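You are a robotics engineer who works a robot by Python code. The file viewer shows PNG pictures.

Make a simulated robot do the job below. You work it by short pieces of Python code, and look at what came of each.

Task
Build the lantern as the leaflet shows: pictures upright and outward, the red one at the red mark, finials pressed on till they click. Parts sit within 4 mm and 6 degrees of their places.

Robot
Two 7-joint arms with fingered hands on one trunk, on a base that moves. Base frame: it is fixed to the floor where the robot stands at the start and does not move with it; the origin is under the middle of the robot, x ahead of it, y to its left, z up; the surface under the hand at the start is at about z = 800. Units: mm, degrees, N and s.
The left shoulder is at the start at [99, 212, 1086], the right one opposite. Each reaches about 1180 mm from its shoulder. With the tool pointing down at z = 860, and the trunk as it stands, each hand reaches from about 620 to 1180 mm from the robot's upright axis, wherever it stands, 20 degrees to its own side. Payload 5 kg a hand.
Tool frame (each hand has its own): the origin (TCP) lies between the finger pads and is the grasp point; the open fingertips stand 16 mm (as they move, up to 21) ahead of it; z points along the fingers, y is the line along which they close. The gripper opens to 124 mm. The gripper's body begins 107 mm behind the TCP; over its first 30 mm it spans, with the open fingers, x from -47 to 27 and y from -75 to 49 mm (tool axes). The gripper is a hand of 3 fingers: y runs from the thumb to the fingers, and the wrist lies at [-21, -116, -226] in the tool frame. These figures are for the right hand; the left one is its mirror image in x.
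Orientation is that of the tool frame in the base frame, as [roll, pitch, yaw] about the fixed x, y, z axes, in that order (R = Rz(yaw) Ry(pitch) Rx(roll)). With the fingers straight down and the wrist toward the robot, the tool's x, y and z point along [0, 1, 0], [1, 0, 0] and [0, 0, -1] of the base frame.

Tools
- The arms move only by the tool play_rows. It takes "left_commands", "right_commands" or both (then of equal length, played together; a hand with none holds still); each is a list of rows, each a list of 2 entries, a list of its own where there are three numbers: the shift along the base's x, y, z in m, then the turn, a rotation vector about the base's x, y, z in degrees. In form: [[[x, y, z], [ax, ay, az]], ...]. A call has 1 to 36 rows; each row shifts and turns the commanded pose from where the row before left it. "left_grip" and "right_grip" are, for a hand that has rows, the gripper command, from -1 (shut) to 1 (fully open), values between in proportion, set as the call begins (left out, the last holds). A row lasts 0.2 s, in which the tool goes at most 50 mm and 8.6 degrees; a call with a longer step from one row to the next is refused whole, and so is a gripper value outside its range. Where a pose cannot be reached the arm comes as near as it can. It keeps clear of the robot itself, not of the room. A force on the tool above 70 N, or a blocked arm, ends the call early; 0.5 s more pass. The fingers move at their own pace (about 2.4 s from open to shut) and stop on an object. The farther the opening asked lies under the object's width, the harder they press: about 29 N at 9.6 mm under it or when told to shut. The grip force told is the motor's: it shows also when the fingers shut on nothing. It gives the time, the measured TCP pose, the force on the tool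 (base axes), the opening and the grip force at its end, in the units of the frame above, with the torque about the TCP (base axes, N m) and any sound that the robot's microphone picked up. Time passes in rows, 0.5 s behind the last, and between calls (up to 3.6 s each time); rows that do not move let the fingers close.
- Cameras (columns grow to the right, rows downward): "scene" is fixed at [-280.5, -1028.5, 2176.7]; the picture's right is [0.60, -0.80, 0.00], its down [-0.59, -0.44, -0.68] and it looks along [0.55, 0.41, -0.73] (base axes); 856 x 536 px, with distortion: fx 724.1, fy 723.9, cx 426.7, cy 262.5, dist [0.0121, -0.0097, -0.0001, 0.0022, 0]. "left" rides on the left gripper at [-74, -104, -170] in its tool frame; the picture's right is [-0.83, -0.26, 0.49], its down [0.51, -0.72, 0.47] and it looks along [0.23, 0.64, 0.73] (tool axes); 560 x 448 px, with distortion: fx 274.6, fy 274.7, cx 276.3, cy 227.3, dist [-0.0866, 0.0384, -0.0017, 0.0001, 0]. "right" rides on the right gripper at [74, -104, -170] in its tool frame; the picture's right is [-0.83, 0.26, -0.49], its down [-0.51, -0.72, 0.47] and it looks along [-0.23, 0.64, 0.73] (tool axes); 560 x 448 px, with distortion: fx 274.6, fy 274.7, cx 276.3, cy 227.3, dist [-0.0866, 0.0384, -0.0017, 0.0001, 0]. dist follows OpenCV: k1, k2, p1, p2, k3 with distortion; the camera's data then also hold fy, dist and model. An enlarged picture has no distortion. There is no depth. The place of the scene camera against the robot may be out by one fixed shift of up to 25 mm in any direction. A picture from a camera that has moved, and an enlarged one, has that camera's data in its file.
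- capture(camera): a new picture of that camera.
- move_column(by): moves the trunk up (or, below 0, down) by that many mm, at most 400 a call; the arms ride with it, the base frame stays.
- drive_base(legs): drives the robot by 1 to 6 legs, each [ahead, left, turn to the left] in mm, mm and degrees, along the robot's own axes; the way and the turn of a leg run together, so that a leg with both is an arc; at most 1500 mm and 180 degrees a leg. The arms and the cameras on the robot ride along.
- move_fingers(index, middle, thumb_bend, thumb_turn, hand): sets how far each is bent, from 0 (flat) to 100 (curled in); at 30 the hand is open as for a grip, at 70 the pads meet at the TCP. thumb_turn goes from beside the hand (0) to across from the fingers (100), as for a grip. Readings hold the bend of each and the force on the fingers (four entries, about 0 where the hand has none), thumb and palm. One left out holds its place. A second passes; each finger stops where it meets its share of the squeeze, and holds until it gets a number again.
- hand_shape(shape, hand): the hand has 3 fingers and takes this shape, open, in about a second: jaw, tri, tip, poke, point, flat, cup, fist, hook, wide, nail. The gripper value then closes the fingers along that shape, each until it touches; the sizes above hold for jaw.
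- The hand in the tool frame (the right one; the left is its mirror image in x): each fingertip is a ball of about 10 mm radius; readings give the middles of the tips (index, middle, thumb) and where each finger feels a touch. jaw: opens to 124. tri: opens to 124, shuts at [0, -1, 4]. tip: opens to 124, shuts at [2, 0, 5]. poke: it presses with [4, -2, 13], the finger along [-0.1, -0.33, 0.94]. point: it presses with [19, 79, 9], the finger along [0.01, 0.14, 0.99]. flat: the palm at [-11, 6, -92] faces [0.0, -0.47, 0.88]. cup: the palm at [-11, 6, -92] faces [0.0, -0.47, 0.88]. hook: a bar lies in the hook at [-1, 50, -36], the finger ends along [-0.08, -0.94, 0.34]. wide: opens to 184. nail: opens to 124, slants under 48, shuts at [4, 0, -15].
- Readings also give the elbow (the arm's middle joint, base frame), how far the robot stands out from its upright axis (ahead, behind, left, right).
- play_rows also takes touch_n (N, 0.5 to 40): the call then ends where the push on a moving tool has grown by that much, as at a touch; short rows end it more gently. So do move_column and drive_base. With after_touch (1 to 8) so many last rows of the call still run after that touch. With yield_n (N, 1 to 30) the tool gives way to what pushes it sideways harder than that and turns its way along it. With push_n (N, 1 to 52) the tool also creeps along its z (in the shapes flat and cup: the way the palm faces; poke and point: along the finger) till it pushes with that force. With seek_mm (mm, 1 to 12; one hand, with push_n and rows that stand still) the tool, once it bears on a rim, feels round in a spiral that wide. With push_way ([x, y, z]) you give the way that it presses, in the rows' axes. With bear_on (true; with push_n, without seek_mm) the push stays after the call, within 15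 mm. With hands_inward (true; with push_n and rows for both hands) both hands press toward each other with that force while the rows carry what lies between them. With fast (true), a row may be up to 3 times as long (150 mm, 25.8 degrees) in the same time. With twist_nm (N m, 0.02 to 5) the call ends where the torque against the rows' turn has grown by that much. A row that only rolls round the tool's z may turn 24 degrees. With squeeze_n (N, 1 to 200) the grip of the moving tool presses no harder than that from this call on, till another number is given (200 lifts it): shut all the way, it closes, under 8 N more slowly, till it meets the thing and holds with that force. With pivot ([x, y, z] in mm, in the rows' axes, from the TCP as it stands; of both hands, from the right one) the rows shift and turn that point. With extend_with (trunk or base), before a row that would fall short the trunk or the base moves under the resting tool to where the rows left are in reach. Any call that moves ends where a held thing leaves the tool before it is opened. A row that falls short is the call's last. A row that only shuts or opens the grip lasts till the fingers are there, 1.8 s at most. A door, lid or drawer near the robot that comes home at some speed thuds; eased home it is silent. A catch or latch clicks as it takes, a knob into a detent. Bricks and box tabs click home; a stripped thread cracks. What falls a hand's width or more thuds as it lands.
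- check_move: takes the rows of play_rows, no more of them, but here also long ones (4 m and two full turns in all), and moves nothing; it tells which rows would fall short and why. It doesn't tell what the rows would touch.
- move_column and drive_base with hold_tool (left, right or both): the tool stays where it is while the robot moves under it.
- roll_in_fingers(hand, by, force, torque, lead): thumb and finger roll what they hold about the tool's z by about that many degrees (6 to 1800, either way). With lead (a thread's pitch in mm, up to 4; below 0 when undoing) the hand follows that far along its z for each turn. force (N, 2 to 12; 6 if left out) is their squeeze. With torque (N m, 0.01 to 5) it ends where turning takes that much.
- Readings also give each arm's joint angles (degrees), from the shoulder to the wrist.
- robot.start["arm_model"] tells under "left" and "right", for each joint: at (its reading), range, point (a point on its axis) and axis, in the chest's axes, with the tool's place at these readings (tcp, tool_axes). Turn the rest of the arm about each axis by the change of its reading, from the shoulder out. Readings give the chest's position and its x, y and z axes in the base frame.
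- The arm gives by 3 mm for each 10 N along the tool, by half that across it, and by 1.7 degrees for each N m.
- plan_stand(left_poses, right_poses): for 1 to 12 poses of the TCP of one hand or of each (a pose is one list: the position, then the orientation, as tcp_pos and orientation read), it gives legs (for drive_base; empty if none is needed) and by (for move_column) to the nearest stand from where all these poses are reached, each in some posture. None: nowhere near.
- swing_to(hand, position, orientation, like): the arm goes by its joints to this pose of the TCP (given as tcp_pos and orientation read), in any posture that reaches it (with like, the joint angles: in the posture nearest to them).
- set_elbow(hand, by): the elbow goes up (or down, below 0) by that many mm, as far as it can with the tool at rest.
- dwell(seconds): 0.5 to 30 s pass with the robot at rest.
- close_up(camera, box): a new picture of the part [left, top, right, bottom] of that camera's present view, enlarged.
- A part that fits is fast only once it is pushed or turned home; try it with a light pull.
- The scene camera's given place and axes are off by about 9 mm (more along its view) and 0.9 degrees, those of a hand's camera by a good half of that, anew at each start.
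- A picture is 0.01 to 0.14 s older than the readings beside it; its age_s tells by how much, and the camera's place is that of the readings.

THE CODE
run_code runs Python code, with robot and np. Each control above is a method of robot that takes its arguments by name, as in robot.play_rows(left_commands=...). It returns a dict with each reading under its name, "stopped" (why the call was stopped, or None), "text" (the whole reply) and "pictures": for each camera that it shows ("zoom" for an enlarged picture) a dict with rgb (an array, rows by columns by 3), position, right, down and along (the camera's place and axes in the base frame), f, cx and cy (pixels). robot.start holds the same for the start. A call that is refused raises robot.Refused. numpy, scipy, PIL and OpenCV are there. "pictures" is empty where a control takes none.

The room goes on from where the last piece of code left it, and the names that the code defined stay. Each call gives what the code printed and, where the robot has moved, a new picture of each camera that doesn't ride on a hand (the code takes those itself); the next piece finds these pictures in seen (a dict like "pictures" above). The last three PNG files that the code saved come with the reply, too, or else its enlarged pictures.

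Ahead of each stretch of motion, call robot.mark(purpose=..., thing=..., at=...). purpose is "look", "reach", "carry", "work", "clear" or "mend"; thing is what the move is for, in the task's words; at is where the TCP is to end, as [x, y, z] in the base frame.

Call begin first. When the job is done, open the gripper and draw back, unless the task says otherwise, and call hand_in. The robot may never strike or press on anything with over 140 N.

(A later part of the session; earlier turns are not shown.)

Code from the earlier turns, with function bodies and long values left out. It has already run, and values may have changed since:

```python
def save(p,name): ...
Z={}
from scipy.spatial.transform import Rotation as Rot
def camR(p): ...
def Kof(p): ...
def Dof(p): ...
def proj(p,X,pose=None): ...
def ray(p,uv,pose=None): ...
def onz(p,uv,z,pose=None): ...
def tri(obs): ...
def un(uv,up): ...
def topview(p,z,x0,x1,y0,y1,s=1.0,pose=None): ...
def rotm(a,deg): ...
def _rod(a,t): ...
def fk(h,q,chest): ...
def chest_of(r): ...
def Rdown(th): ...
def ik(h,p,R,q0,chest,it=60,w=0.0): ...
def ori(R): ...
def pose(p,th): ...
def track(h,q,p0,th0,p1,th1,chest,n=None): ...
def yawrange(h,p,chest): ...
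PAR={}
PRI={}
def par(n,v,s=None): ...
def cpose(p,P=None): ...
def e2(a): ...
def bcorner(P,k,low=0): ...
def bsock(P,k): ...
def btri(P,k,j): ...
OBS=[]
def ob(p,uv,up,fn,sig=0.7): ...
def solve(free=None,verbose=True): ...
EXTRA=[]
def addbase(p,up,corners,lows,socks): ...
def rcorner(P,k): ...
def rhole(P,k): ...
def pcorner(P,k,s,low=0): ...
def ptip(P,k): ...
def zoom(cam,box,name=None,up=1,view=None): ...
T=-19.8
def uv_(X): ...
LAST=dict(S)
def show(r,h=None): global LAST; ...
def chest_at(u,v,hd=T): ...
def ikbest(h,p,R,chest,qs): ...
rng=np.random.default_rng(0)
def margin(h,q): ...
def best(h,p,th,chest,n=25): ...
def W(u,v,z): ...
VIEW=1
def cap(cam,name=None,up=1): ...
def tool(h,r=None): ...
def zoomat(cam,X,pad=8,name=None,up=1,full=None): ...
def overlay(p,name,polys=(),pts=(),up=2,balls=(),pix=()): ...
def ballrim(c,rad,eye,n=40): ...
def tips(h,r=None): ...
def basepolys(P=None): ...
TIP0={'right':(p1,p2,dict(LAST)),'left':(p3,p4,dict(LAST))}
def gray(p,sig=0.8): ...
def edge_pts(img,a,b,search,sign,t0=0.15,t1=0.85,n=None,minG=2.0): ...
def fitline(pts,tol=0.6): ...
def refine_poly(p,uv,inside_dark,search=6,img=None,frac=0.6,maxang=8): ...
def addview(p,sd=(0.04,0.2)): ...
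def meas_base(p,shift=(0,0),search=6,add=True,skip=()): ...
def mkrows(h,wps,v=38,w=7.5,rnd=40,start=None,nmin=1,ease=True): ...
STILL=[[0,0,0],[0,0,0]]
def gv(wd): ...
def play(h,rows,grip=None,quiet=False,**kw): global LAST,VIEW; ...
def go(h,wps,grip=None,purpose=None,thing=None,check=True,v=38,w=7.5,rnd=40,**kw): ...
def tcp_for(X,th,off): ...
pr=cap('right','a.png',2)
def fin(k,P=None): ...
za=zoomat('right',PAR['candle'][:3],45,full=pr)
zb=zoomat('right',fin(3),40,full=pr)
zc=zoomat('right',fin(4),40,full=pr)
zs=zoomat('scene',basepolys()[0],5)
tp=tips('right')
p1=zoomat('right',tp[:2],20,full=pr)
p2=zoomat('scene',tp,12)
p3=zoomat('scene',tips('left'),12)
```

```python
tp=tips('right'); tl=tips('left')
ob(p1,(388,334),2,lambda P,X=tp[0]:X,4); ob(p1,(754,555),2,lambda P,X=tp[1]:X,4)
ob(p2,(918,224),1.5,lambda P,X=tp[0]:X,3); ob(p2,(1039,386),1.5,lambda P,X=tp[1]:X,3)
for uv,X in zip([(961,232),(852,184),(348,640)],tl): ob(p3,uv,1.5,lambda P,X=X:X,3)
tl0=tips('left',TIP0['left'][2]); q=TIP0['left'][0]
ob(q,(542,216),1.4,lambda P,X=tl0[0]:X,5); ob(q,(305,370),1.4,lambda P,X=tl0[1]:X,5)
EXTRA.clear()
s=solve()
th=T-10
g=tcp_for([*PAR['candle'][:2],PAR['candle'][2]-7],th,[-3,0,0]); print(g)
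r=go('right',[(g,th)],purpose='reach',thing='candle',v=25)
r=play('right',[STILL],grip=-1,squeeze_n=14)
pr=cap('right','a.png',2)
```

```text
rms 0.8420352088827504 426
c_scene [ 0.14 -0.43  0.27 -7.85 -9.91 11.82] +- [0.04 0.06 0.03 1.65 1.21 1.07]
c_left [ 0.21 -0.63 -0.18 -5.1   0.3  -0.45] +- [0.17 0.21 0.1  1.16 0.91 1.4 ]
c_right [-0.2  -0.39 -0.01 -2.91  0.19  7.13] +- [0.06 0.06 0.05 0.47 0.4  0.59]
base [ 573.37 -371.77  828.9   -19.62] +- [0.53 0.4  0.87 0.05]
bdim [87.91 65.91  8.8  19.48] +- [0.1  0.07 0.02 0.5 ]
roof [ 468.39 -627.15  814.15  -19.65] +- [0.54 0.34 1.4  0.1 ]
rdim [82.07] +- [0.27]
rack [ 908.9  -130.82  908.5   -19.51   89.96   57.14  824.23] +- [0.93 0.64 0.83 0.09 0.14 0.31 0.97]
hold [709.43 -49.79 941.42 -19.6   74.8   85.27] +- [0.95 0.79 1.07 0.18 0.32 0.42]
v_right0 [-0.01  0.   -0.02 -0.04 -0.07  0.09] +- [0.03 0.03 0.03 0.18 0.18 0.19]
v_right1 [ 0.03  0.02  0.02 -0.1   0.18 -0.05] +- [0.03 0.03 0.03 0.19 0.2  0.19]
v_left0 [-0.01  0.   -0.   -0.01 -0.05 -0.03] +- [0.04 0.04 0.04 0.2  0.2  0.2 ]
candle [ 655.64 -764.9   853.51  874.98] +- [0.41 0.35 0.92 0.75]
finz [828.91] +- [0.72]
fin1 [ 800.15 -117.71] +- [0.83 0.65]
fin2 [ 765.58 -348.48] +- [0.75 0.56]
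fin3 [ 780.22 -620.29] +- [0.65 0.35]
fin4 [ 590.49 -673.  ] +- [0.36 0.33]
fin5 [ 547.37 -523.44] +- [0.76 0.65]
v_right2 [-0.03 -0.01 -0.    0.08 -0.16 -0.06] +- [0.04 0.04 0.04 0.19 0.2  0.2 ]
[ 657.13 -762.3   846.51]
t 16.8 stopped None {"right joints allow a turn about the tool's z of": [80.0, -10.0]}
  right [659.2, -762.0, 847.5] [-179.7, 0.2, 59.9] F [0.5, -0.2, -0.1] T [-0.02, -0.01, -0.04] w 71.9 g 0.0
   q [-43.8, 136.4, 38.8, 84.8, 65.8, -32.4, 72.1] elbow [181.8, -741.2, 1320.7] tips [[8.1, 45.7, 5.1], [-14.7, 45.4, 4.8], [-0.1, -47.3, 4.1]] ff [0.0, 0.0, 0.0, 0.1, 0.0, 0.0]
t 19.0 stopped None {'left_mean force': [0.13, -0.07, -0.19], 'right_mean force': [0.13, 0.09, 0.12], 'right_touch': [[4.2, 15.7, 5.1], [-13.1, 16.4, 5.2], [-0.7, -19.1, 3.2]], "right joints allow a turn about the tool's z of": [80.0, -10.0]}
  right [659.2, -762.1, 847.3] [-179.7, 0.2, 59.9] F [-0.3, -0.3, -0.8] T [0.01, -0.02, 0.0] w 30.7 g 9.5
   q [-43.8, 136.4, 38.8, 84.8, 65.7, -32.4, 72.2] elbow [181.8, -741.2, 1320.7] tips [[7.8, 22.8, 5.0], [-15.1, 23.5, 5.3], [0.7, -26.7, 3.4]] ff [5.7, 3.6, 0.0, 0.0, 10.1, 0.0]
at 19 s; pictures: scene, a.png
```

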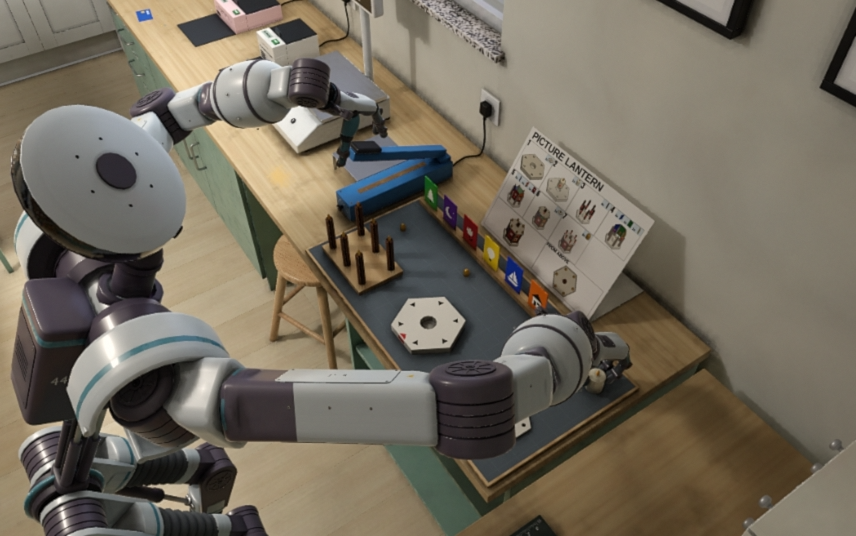

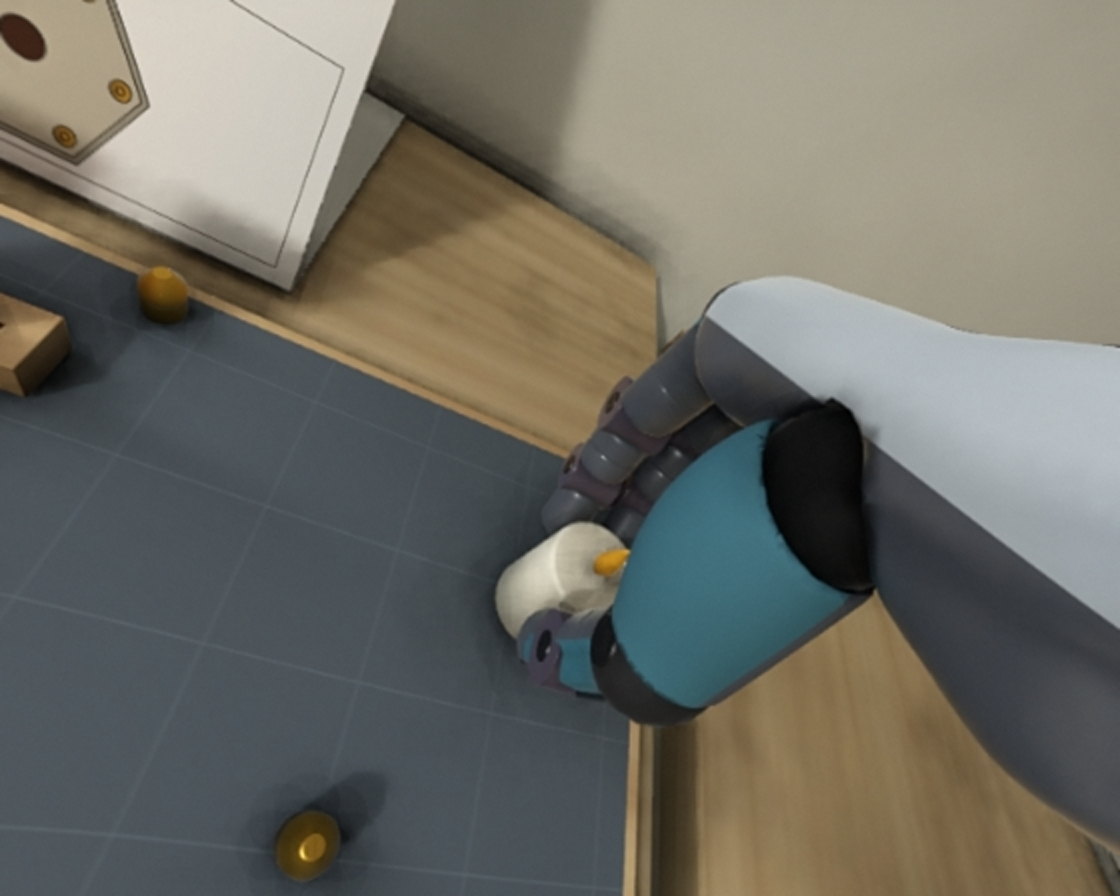

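```python
CAND_G=dict(LAST)
zb=zoomat('right',fin(3),40,full=pr); zc=zoomat('right',fin(4),40,full=pr)
th=T+30
B=PAR['base'][:3].copy()
g=tcp_for([B[0],B[1],890],th,[-5,-0.5,0]); p0=tool('right')[1]
r=go('right',[(p0+[0,0,60],None),(g+[0,0,20],th),(g,None)],purpose='carry',thing='candle'); print(g)
pr=cap('right','a.png',2)
pb=zoomat('right',basepolys()[0],5,full=pr); overlay(pb,'b.png',basepolys())
save(np.hstack([overlay(zb,None,pts=[fin(3)],up=1.4),overlay(zc,None,pts=[fin(4)],up=1.4)]),'c.png')
```

```text
t 22.4 stopped None {'right_touch': [[4.8, 16.1, 5.1], [-12.8, 15.7, 5.3], [0.2, -19.2, 3.9]], "right joints allow a turn about the tool's z of": [50.0, -20.0]}
  right [574.5, -366.9, 890.5] [179.5, 0.1, 100.0] F [0.7, 0.3, -0.3] T [0.02, -0.02, 0.02] w 28.5 g 9.6
   q [-44.4, 141.9, 53.5, 120.1, 48.0, -42.2, 74.3] elbow [224.4, -712.3, 1329.8] tips [[8.7, 23.0, 4.5], [-15.7, 22.8, 4.9], [-0.8, -26.4, 3.4]] ff [5.0, 3.1, 0.1, 0.0, 8.7, 0.0]
[ 572.97 -366.77  890.  ]
at 22 s; pictures: scene, a.png, b.png, c.png
```

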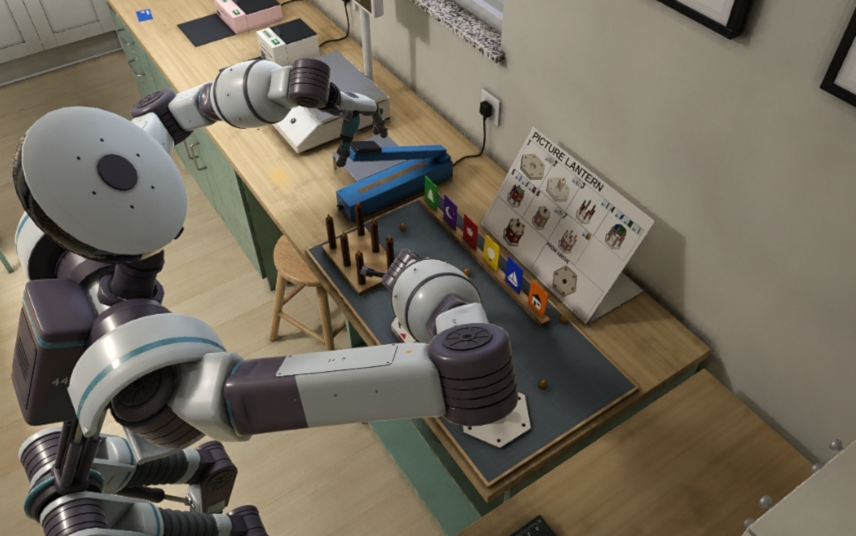

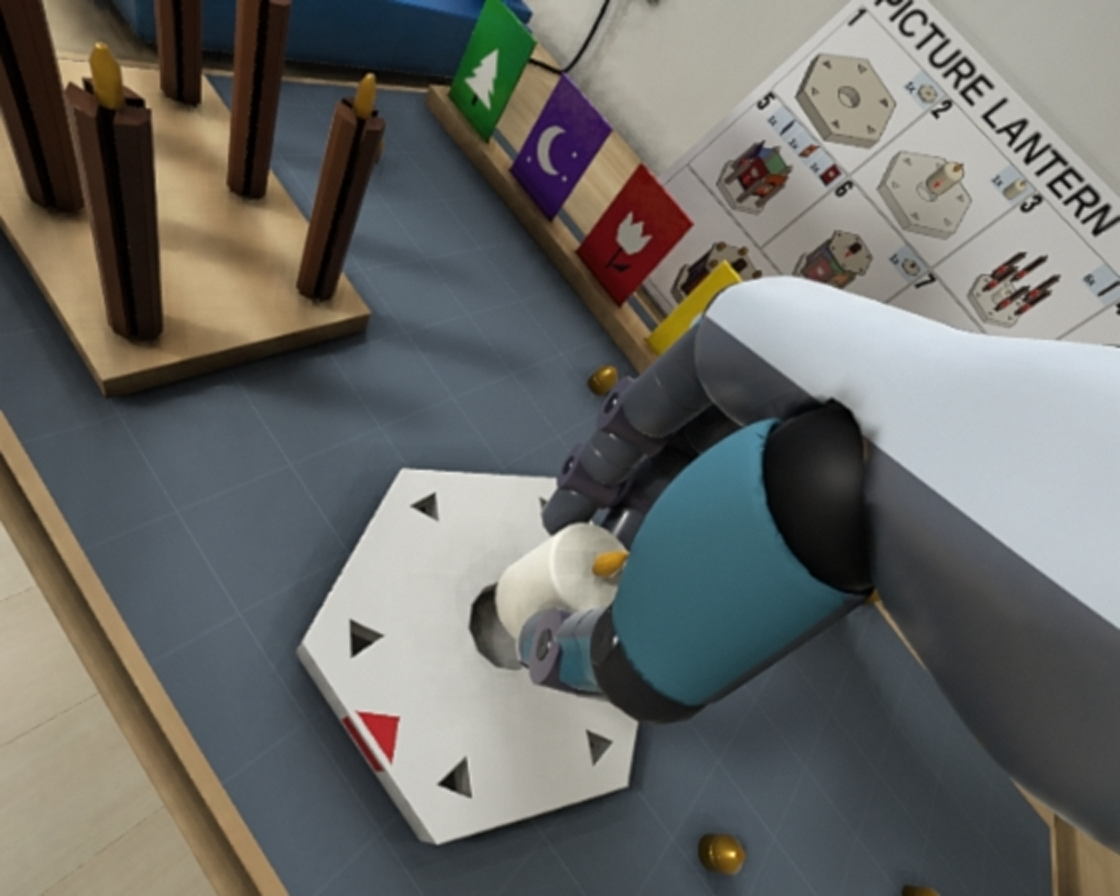

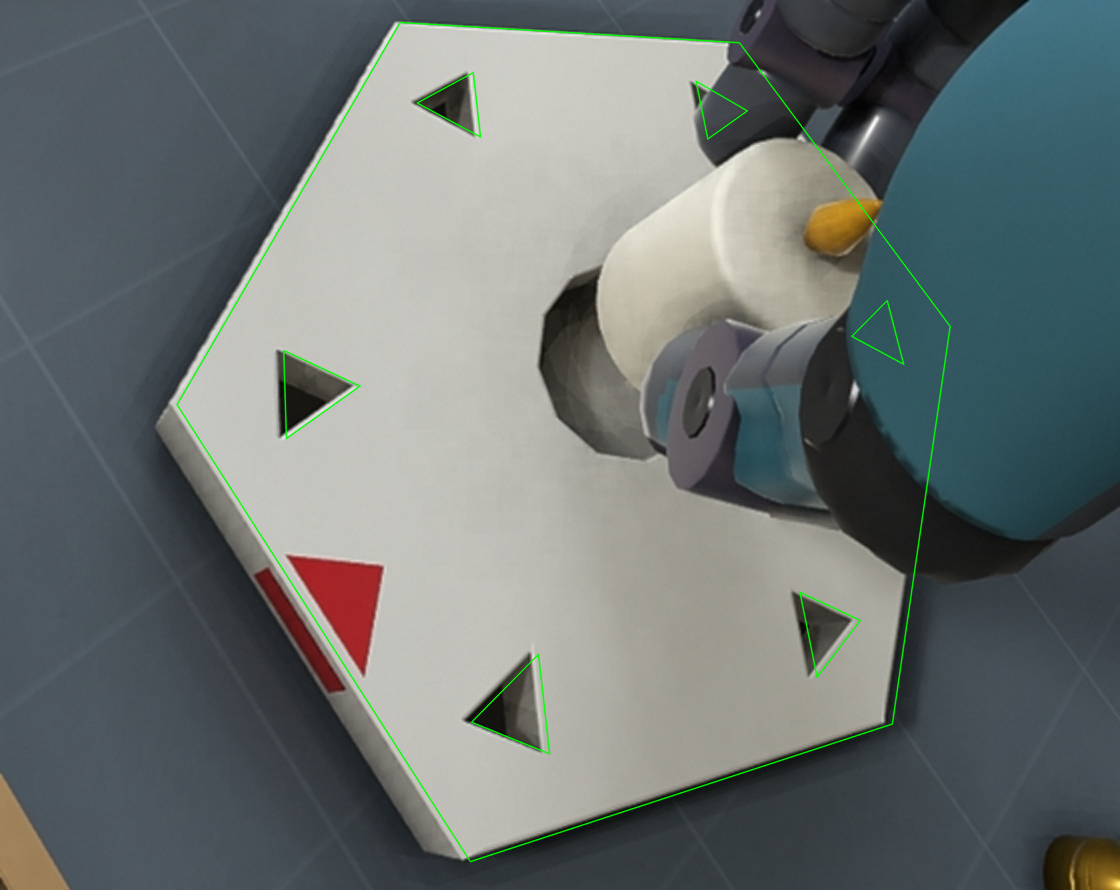

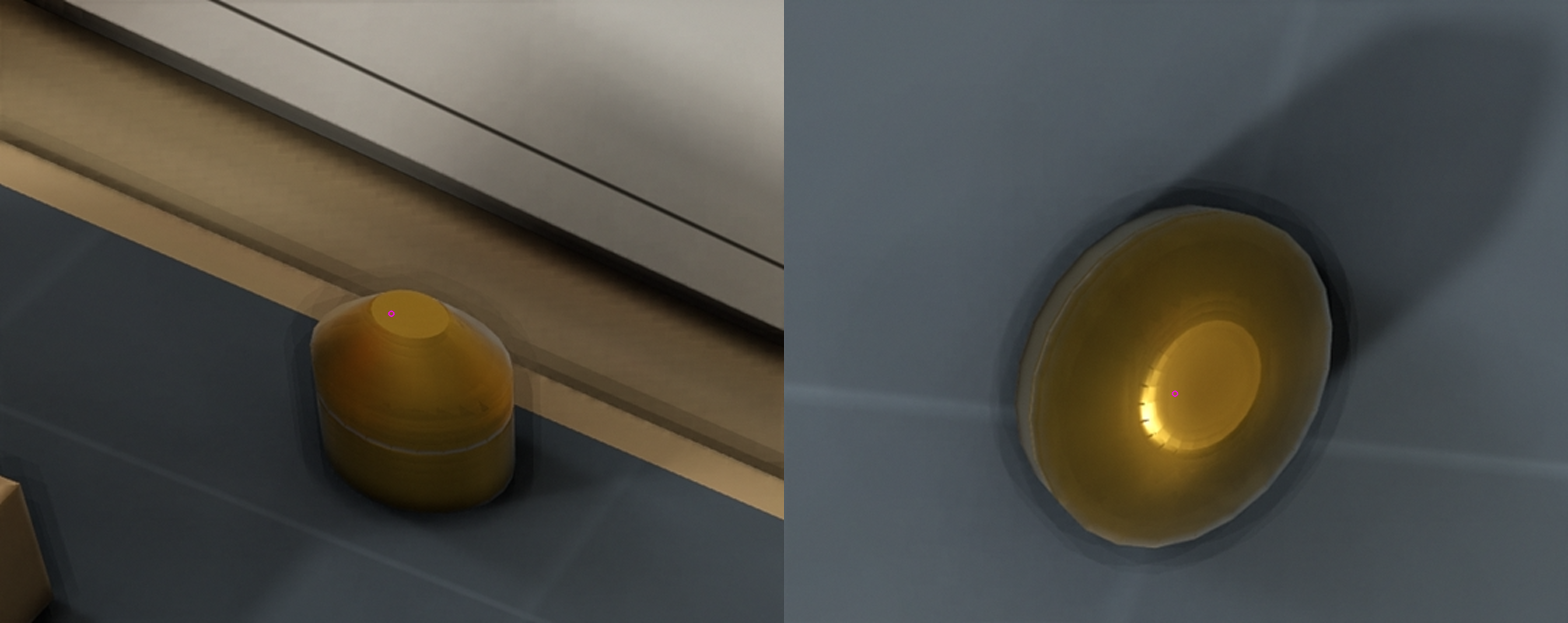

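```python
addview(zb)
ob(zb,(410,314),1.4,lambda P:fin(3,P),1); ob(zc,(1200-784,386),1.4,lambda P:fin(4,P),1)
f=meas_base(pb,shift=(-3,0),skip=(0,5))
for n in PAR:
    if n.startswith('v_'): PRI[n]=(np.zeros(6),np.array([.08]*3+[.5]*3))
def addview(p,sd=(0.08,0.5)):
    if p['cam']!='scene' and 'v_'+p['view'] not in PAR: par('v_'+p['view'],np.zeros(6),np.array([sd[0]]*3+[sd[1]]*3))
s=solve()
Z['rposts']=zoom('right',[0,10,200,200]); overlay(Z['rposts'],'a.png',pts=[ptip(PAR,k) for k in range(6)])
def circ(c,r,n=36,R=np.eye(3)): return np.array(c)+r*np.array([e2(a) for a in np.linspace(0,360,n,endpoint=False)])@R.T
R,t=tool('right'); c=t+R@[-5,-0.5,0]
zc=zoomat('right',[c,c-[0,0,60]],25,full=pr); overlay(zc,'b.png',polys=[circ(t+R@[-5,-0.5,38],19,R=R),circ(t+R@[-5,-0.5,-6],19,R=R),circ(PAR['base'][:3],20.6)])
```

```text
right5 n 15 mean err px [-3.67 -0.55] sd [0.57 0.34]
rms 0.8114627228033778 472
c_scene [  0.12  -0.41   0.28  -8.51 -10.29  10.51] +- [0.04 0.06 0.03 1.64 1.22 1.03]
c_left [ 0.21 -0.69 -0.15 -4.91  0.33 -0.75] +- [0.19 0.23 0.13 1.21 0.96 1.47]
c_right [-0.2  -0.31 -0.05 -3.46  0.23  6.96] +- [0.07 0.07 0.06 0.5  0.43 0.62]
base [ 573.6  -371.38  828.04  -19.64] +- [0.51 0.39 0.8  0.05]
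bdim [88.03 65.99  8.81 19.52] +- [0.09 0.07 0.02 0.5 ]
roof [ 468.26 -627.12  813.69  -19.67] +- [0.55 0.36 1.39 0.1 ]
rdim [82.17] +- [0.27]
rack [ 908.96 -130.72  908.33  -19.52   90.     57.17  824.  ] +- [0.93 0.65 0.83 0.09 0.14 0.31 0.98]
hold [709.24 -49.76 941.52 -19.6   74.79  85.3 ] +- [0.99 0.86 1.1  0.18 0.33 0.42]
v_right0 [ 0.03  0.02 -0.04 -0.07 -0.05  0.25] +- [0.06 0.06 0.05 0.37 0.38 0.38]
v_right1 [ 0.07  0.03 -0.   -0.23  0.33 -0.13] +- [0.06 0.06 0.05 0.39 0.39 0.38]
v_left0 [-0.01 -0.   -0.   -0.07 -0.15 -0.13] +- [0.08 0.07 0.08 0.48 0.46 0.48]
candle [ 655.62 -765.16  853.27  874.72] +- [0.42 0.35 0.9  0.74]
finz [828.65] +- [0.72]
fin1 [ 800.17 -117.56] +- [0.82 0.66]
fin2 [ 765.57 -348.44] +- [0.74 0.56]
fin3 [ 780.12 -620.68] +- [0.71 0.36]
fin4 [ 590.48 -673.28] +- [0.37 0.33]
fin5 [ 547.27 -523.35] +- [0.76 0.66]
v_right2 [-0.05 -0.01 -0.02  0.16 -0.49 -0.25] +- [0.08 0.07 0.06 0.37 0.4  0.38]
v_right4 [ 0.04  0.02  0.03  0.05  0.63 -0.37] +- [0.08 0.07 0.06 0.37 0.4  0.39]
v_right5 [-0.09 -0.05  0.04  0.3  -0.4   0.38] +- [0.08 0.07 0.05 0.4  0.4  0.4 ]
at 22 s; pictures: a.png, b.png
```

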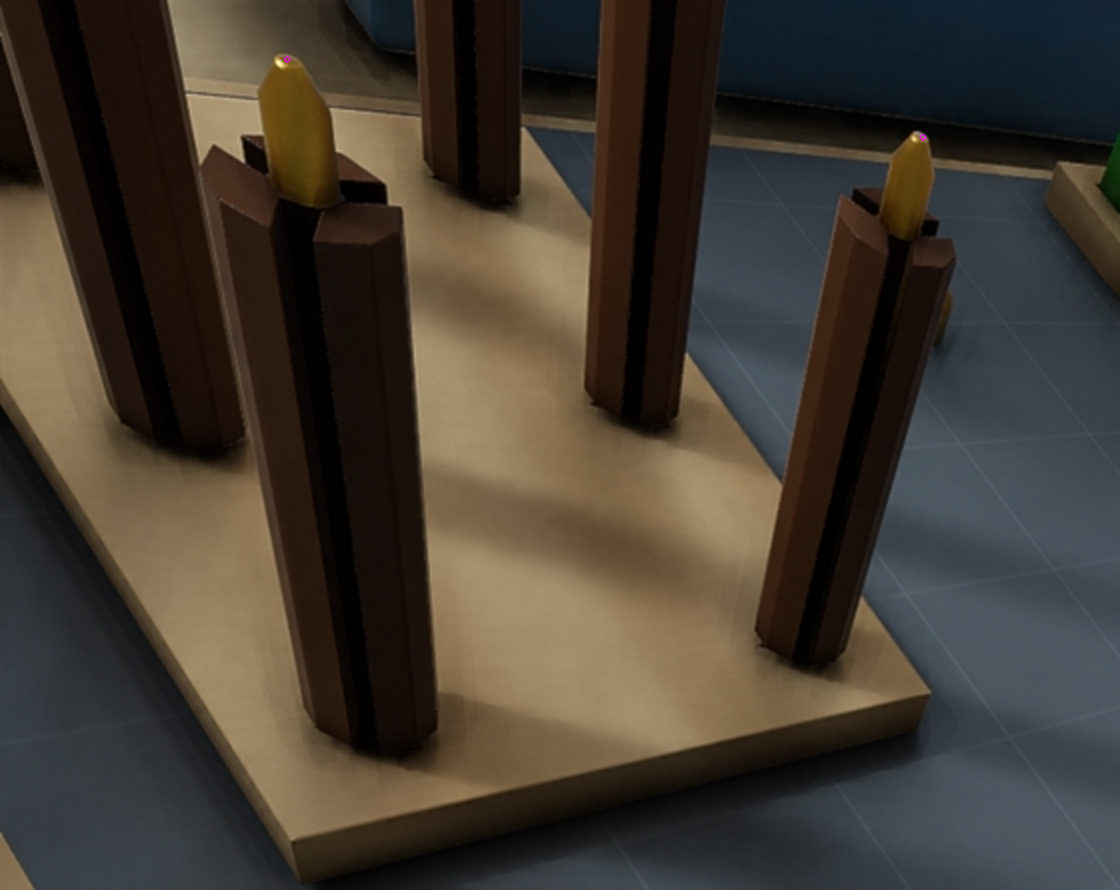

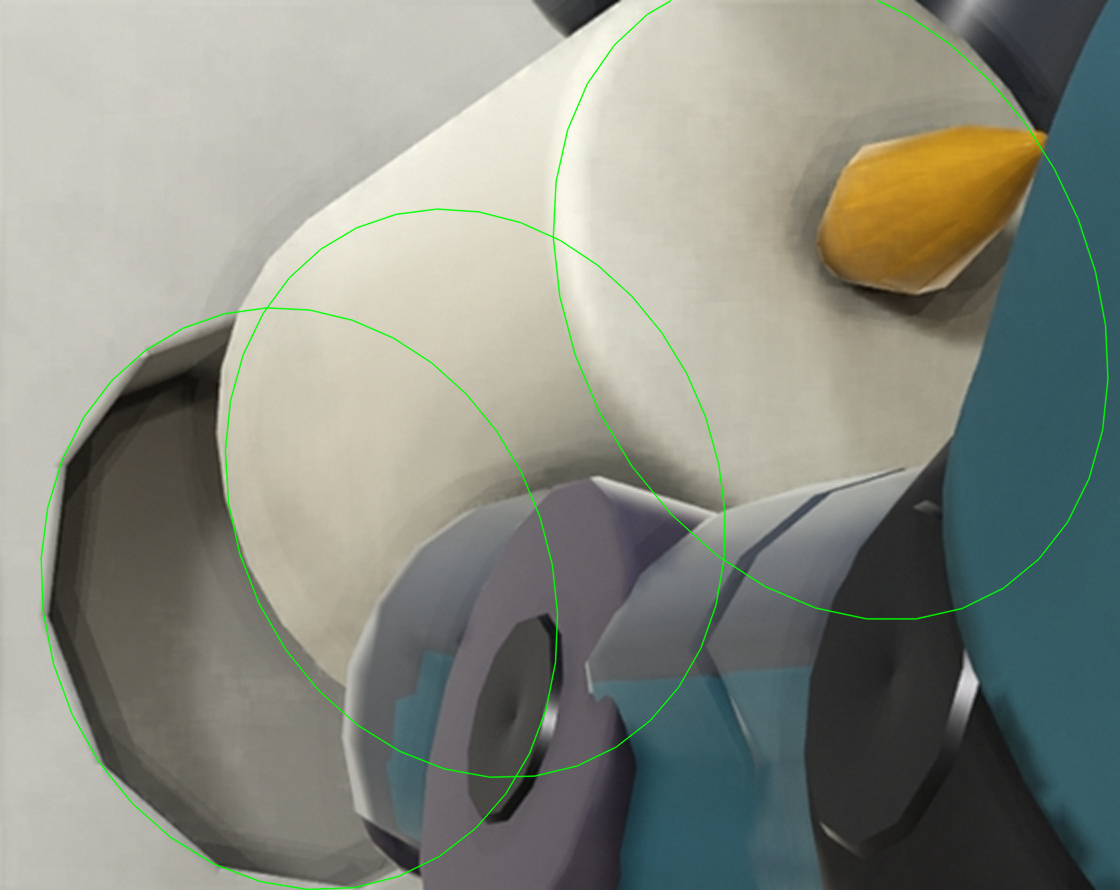

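```python
ob(Z['rposts'],(286,60),2,lambda P:ptip(P,5),1.5); ob(Z['rposts'],(919,137),2,lambda P:ptip(P,2),1.5)
def toolc(h):
    R,t=tool(h); v=PAR.get('v_'+h+str(VIEW))
    if v is None: return R,t
    cam=t+R@np.array([74 if h=='right' else -74,-104,-170]); dR=Rot.from_rotvec(np.radians(v[:3])).as_matrix()
    return dR@R, cam+v[3:]+dR@(t-cam)
R,t=toolc('right'); foot=t+R@[-3.5,0.6,38]; d=PAR['base'][:3]-foot; print(foot,d)
p0=tool('right')[1]
r=go('right',[(p0+[d[0],d[1],d[2]+4],Rdown(th))],purpose='carry',thing='candle',v=15)
zc=zoomat('right',[PAR['base'][:3]],45); R,t=tool('right'); print(t+R@[-3.5,0.6,38]-PAR['base'][:3])
overlay(zc,'b.png',polys=[circ(t+R@[-3.5,0.6,38],19,R=R),circ(PAR['base'][:3],20.6)])
```

```text
[ 576.56 -370.89  853.09] [ -2.97  -0.49 -25.05]
t 23.7 stopped None {'right_touch': [[4.6, 15.7, 4.9], [-13.5, 15.8, 4.7], [0.7, -18.7, 4.1]], "right joints allow a turn about the tool's z of": [50.0, -20.0]}
  right [571.5, -365.9, 870.3] [-179.8, -0.1, 100.5] F [0.4, -0.2, -0.3] T [-0.03, 0.0, -0.04] w 28.5 g 10.0
   q [-46.2, 142.1, 52.9, 119.5, 46.4, -41.5, 74.7] elbow [226.1, -715.2, 1315.5] tips [[8.7, 23.0, 4.5], [-15.7, 22.8, 4.9], [-0.8, -26.4, 3.4]] ff [5.1, 3.1, 0.1, 0.1, 8.8, 0.0]
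[-1.01  2.19  4.25]
at 24 s; pictures: scene, b.png
```

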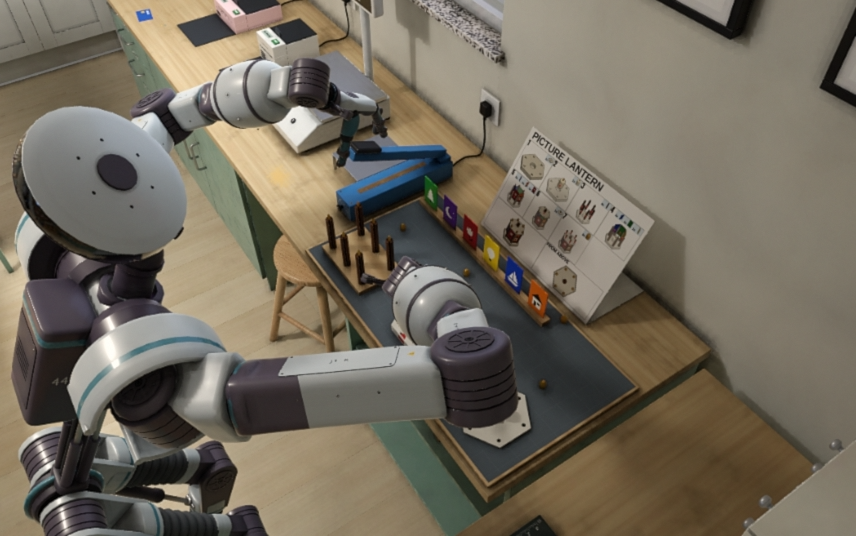

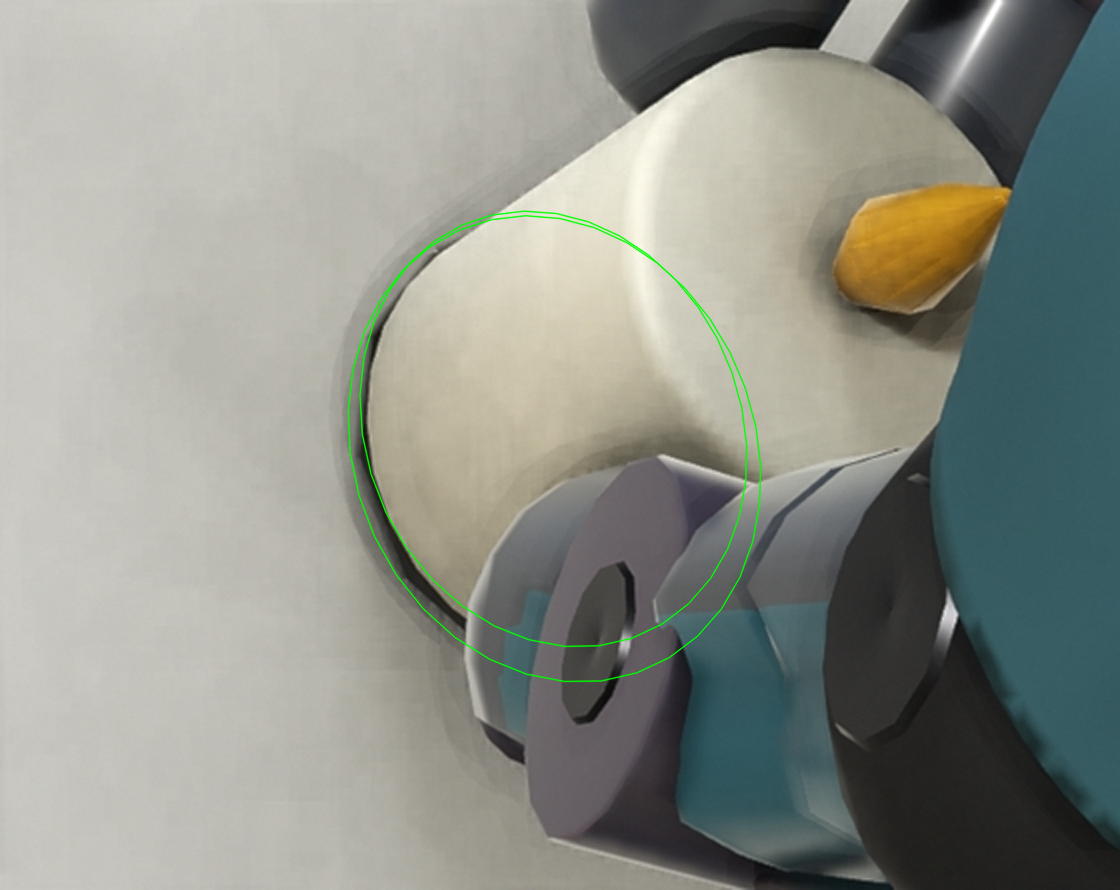

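```python
def locate(h,skip=(),shift=(0,0),search=7,full=None,name=None):
    pb=zoomat(h,basepolys()[0],5,full=full); n0=len(OBS)
    f=meas_base(pb,shift=shift,skip=skip,search=search)
    keep=OBS[:]; OBS[:]=OBS[n0:]
    s=solve(free=['v_'+pb['view']]); OBS[:]=keep
    if name: overlay(pb,name,basepolys(),pix=f)
    return pb
pb=locate('right',skip=(0,5),name='a.png')
R,t=toolc('right'); print(t, t+R@[-3.5,0.6,38]-PAR['base'][:3])
```

```text
right6 n 15 mean err px [1.37 0.28] sd [0.23 0.32]
rms 0.5066070722875895 36
v_right6 [ 0.    0.    0.05 -0.09  0.31 -0.41] +- [0.06 0.06 0.04 0.23 0.24 0.19]
[ 571.44 -365.47  869.88] [-1.06  2.63  3.83]
at 24 s; pictures: a.png
```

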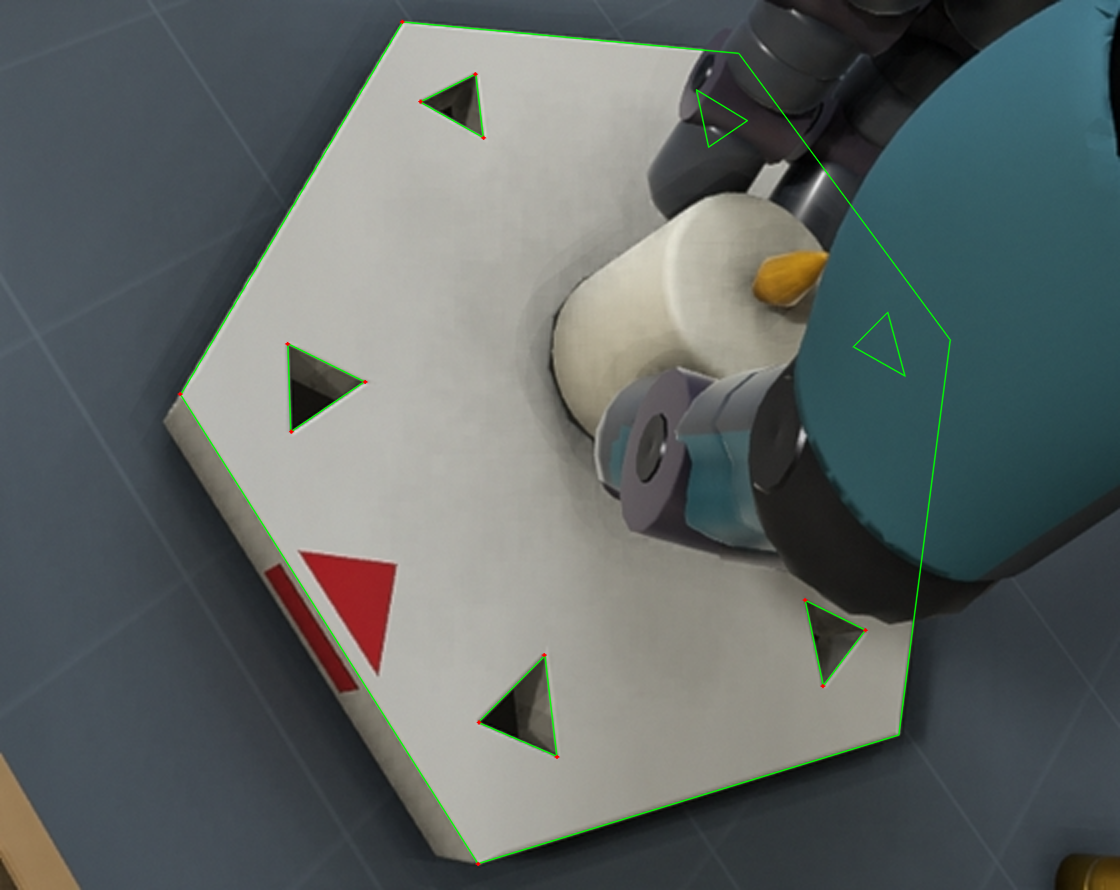

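```python
def mm(d,a=(0,0,0)): return [[float(x)/1000 for x in d],[float(x) for x in a]]
robot.mark(purpose='carry',thing='candle',at=[572.5,-368,852])
r=play('right',[mm([1.0,-2.3,-1])]+[mm([0,0,-3])]*8,touch_n=4)
pb=locate('right',skip=(0,5),name='a.png')
R,t=toolc('right'); print(t, t+R@[-3.5,0.6,38]-PAR['base'][:3])
```

```text
t 26.1 stopped stopped in row 9 (right hand): the force on the tool changed by as much as was asked; the commanded pose now lies on the row's line, as far along as the tool got {'right_touch': [[4.7, 15.9, 4.7], [-13.1, 15.7, 4.7], [-0.3, -19.4, 2.4]], "right joints allow a turn about the tool's z of": [50.0, -20.0], 'stopped in row 9 (right hand)': "the force on the tool changed by as much as was asked; the commanded pose now lies on the row's line, as far along as the tool got"}
  right [572.1, -369.5, 850.3] [-179.9, 0.0, 100.5] F [0.4, -0.4, 1.4] T [0.04, -0.1, 0.0] w 29.3 g 11.5
   q [-48.3, 142.3, 52.7, 118.6, 43.8, -41.1, 75.7] elbow [228.7, -715.9, 1300.7] tips [[8.4, 22.6, 4.7], [-15.7, 22.8, 4.9], [0.8, -26.4, 2.9]] ff [6.5, 5.3, 0.1, 0.0, 10.3, 0.0]
right7 n 13 mean err px [-1.02  1.72] sd [0.22 0.38]
rms 0.529526012340624 32
v_right7 [-0.02 -0.06  0.04  0.39  0.1   0.21] +- [0.06 0.07 0.04 0.23 0.24 0.19]
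[ 572.7  -369.39  850.65] [  0.31  -1.37 -15.39]
at 26 s; pictures: scene, a.png
```

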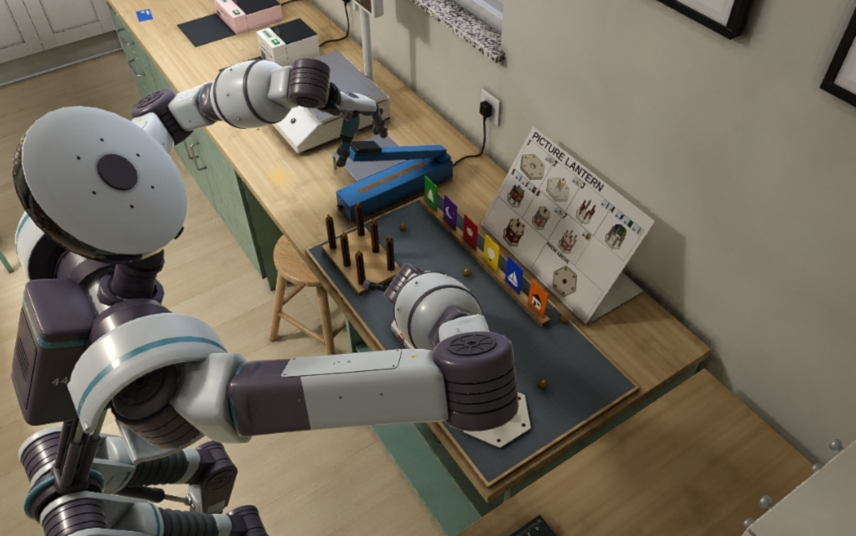

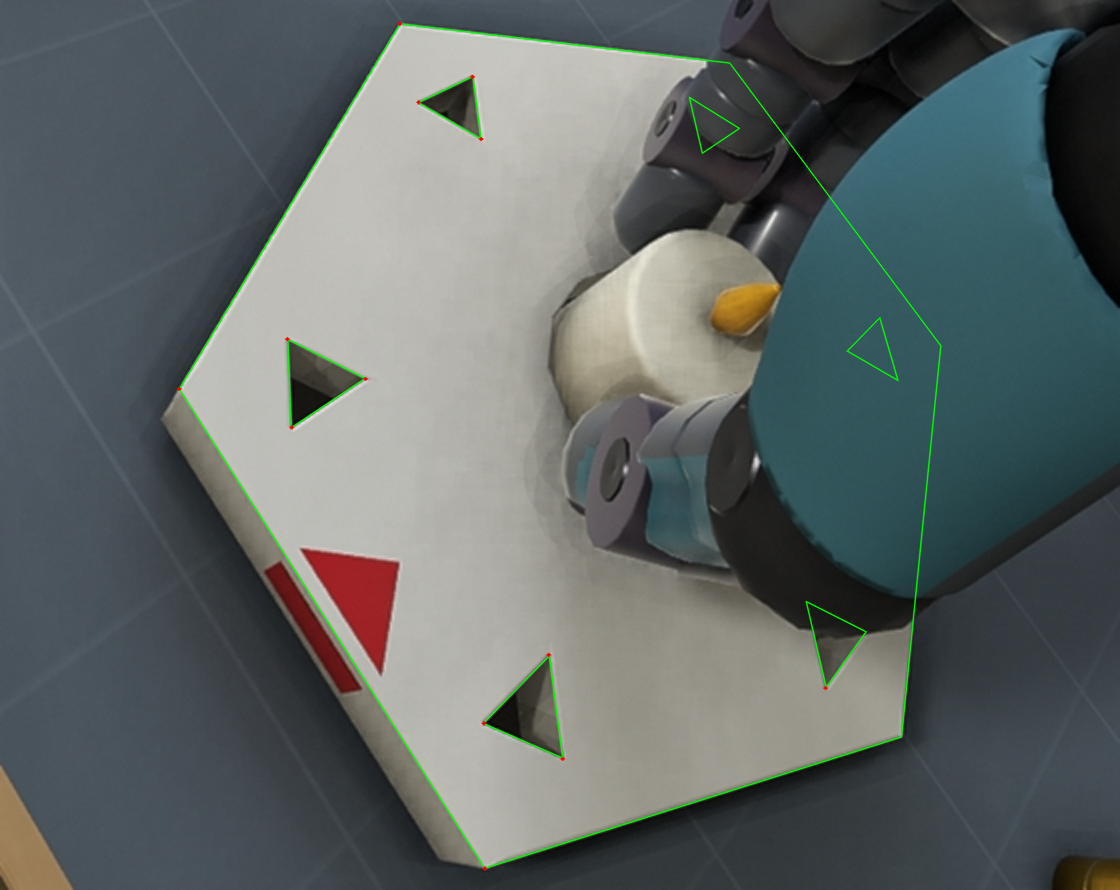

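```python
p0=tool('right')[1]
robot.mark(purpose='clear',thing='candle',at=[float(p0[0]),float(p0[1]),1030])
rows=[STILL]*3+mkrows('right',[(p0+[0,0,70],None),(W(690,-300,1030),T+50)])
print(robot.check_move(right_commands=rows)['text'])
robot.mark(purpose='clear',thing='candle',at=W(690,-300,1030).tolist())
r=play('right',rows,grip=gv(62))
CH=chest_of(LAST)
tgt=W(740,-440,1010); b=best('right',tgt,T+80,CH,40); print(b)
q0=np.array(LAST['right_joint angles'])
for _ in range(12):
    qs=np.array([rng.uniform(0,110),rng.uniform(30,80),rng.uniform(-90,60),110,rng.uniform(60,140),rng.uniform(-110,-30),rng.uniform(-60,60)])
    q,e=ik('right',tgt,Rdown(T+80),qs,CH,100)
    if e>1: continue
    path=np.array([uv_(fk('right',q0+(q-q0)*s,CH)[0]) for s in np.linspace(0,1,11)])
    print(q.round(),uv_(fk('right',q,CH)[2][3]).round(),path.min(0).round(),path.max(0).round())
```

```text
every row is in reach
right fingertips at the last pose, as now bent (base frame): [[562.0, -498.0, 1025.0], [575.0, -518.0, 1025.0], [523.0, -529.0, 1027.0]]
t 30.2 stopped None {"right joints allow a turn about the tool's z of": [150.0, -150.0]}
  right [546.3, -514.8, 1030.1] [180.0, 0.0, 119.9] F [-0.3, -0.6, 0.5] T [0.03, 0.0, -0.02] w 60.0 g 0.0
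   q [-28.5, 124.1, 51.5, 113.9, 103.1, -37.1, -0.2] elbow [71.0, -768.9, 1367.3] tips [[9.6, 40.5, 5.0], [-15.4, 39.4, 4.5], [-0.7, -42.6, 4.0]] ff [0.0, 0.0, 0.0, 0.0, 0.0, 0.1]
(42, [111.0, 61.0, -79.0, 89.0, 117.0, -73.0, -57.0], [332.0, -725.0, 1202.0])
[ 79.  45. -25.  89.  90. -98. -50.] [ 359. -654. 1033.] [ 623. -700.  968.] [ 740. -299. 1091.]
[  76.   41.  -19.   89.   86. -103.  -51.] [ 367. -631. 1009.] [ 619. -709.  965.] [ 740. -299. 1094.]
[ 98.  58. -60.  89. 109. -80. -54.] [ 336. -715. 1148.] [ 630. -678.  971.] [ 740. -299. 1079.]
[ 91.  56. -49.  89. 104. -84. -52.] [ 340. -704. 1117.] [ 630. -681.  972.] [ 740. -299. 1082.]
[ 89.  55. -45.  89. 102. -86. -52.] [ 342. -699. 1104.] [ 629. -683.  972.] [ 740. -299. 1083.]
[  78.   44.  -22.   89.   89. -100.  -50.] [ 362. -645. 1023.] [ 621. -704.  967.] [ 740. -299. 1092.]
[ 87.  54. -42.  89. 100. -88. -51.] [ 344. -694. 1094.] [ 629. -685.  972.] [ 740. -299. 1084.]
[ 78.  45. -24.  89.  90. -99. -50.] [ 360. -649. 1028.] [ 622. -702.  968.] [ 740. -299. 1091.]
[ 89.  54. -45.  89. 102. -87. -52.] [ 342. -698. 1103.] [ 629. -684.  972.] [ 740. -299. 1083.]
[ 81.  48. -30.  89.  94. -95. -51.] [ 354. -668. 1050.] [ 625. -695.  970.] [ 740. -299. 1089.]
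[ 81.  48. -30.  89.  94. -95. -51.] [ 353. -669. 1052.] [ 625. -694.  970.] [ 740. -299. 1088.]
[  77.   43.  -21.   89.   87. -102.  -51.] [ 365. -638. 1016.] [ 620. -706.  966.] [ 740. -299. 1093.]
at 30 s; pictures: scene
```

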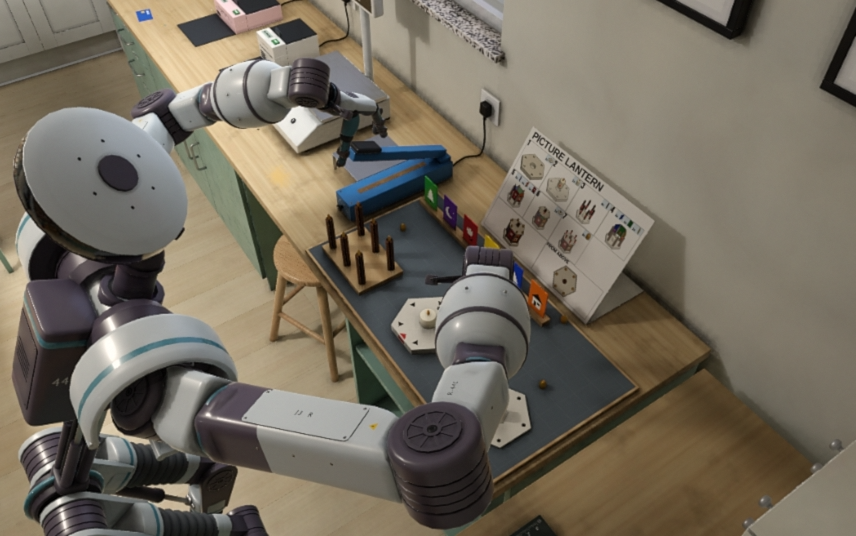

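```python
pr=cap('right','a.png',2)
pb=locate('right',full=pr,name='b.png')
robot.mark(purpose='clear',thing='candle',at=tgt.tolist())
try:
    r=robot.swing_to(hand='right',position=tgt.tolist(),orientation=ori(Rdown(T+80)),like=[95,57,-55,89,107,-82,-53]); VIEW+=1; show(r,'right')
except robot.Refused as e: print('refused',e)
```

```text
right8 n 24 mean err px [1.99 0.67] sd [0.27 0.29]
rms 0.4593237466795485 54
v_right8 [ 0.09  0.06 -0.03 -0.    0.26 -0.48] +- [0.05 0.05 0.03 0.31 0.34 0.28]
t 37.8 stopped None {}
  right [546.2, -664.7, 1009.7] [-180.0, -0.1, 150.2] F [0.1, -1.0, 0.2] T [-0.01, -0.02, -0.05] w 60.0 g 0.0
   q [92.4, 56.6, -51.5, 88.7, 104.9, -83.4, -52.4] elbow [79.4, -777.3, 1124.7] tips [[9.6, 40.5, 5.0], [-15.4, 39.4, 4.5], [-0.7, -42.6, 4.0]] ff [0.0, 0.0, 0.0, 0.0, 0.1, 0.0]
at 38 s; pictures: scene, a.png, b.png
```

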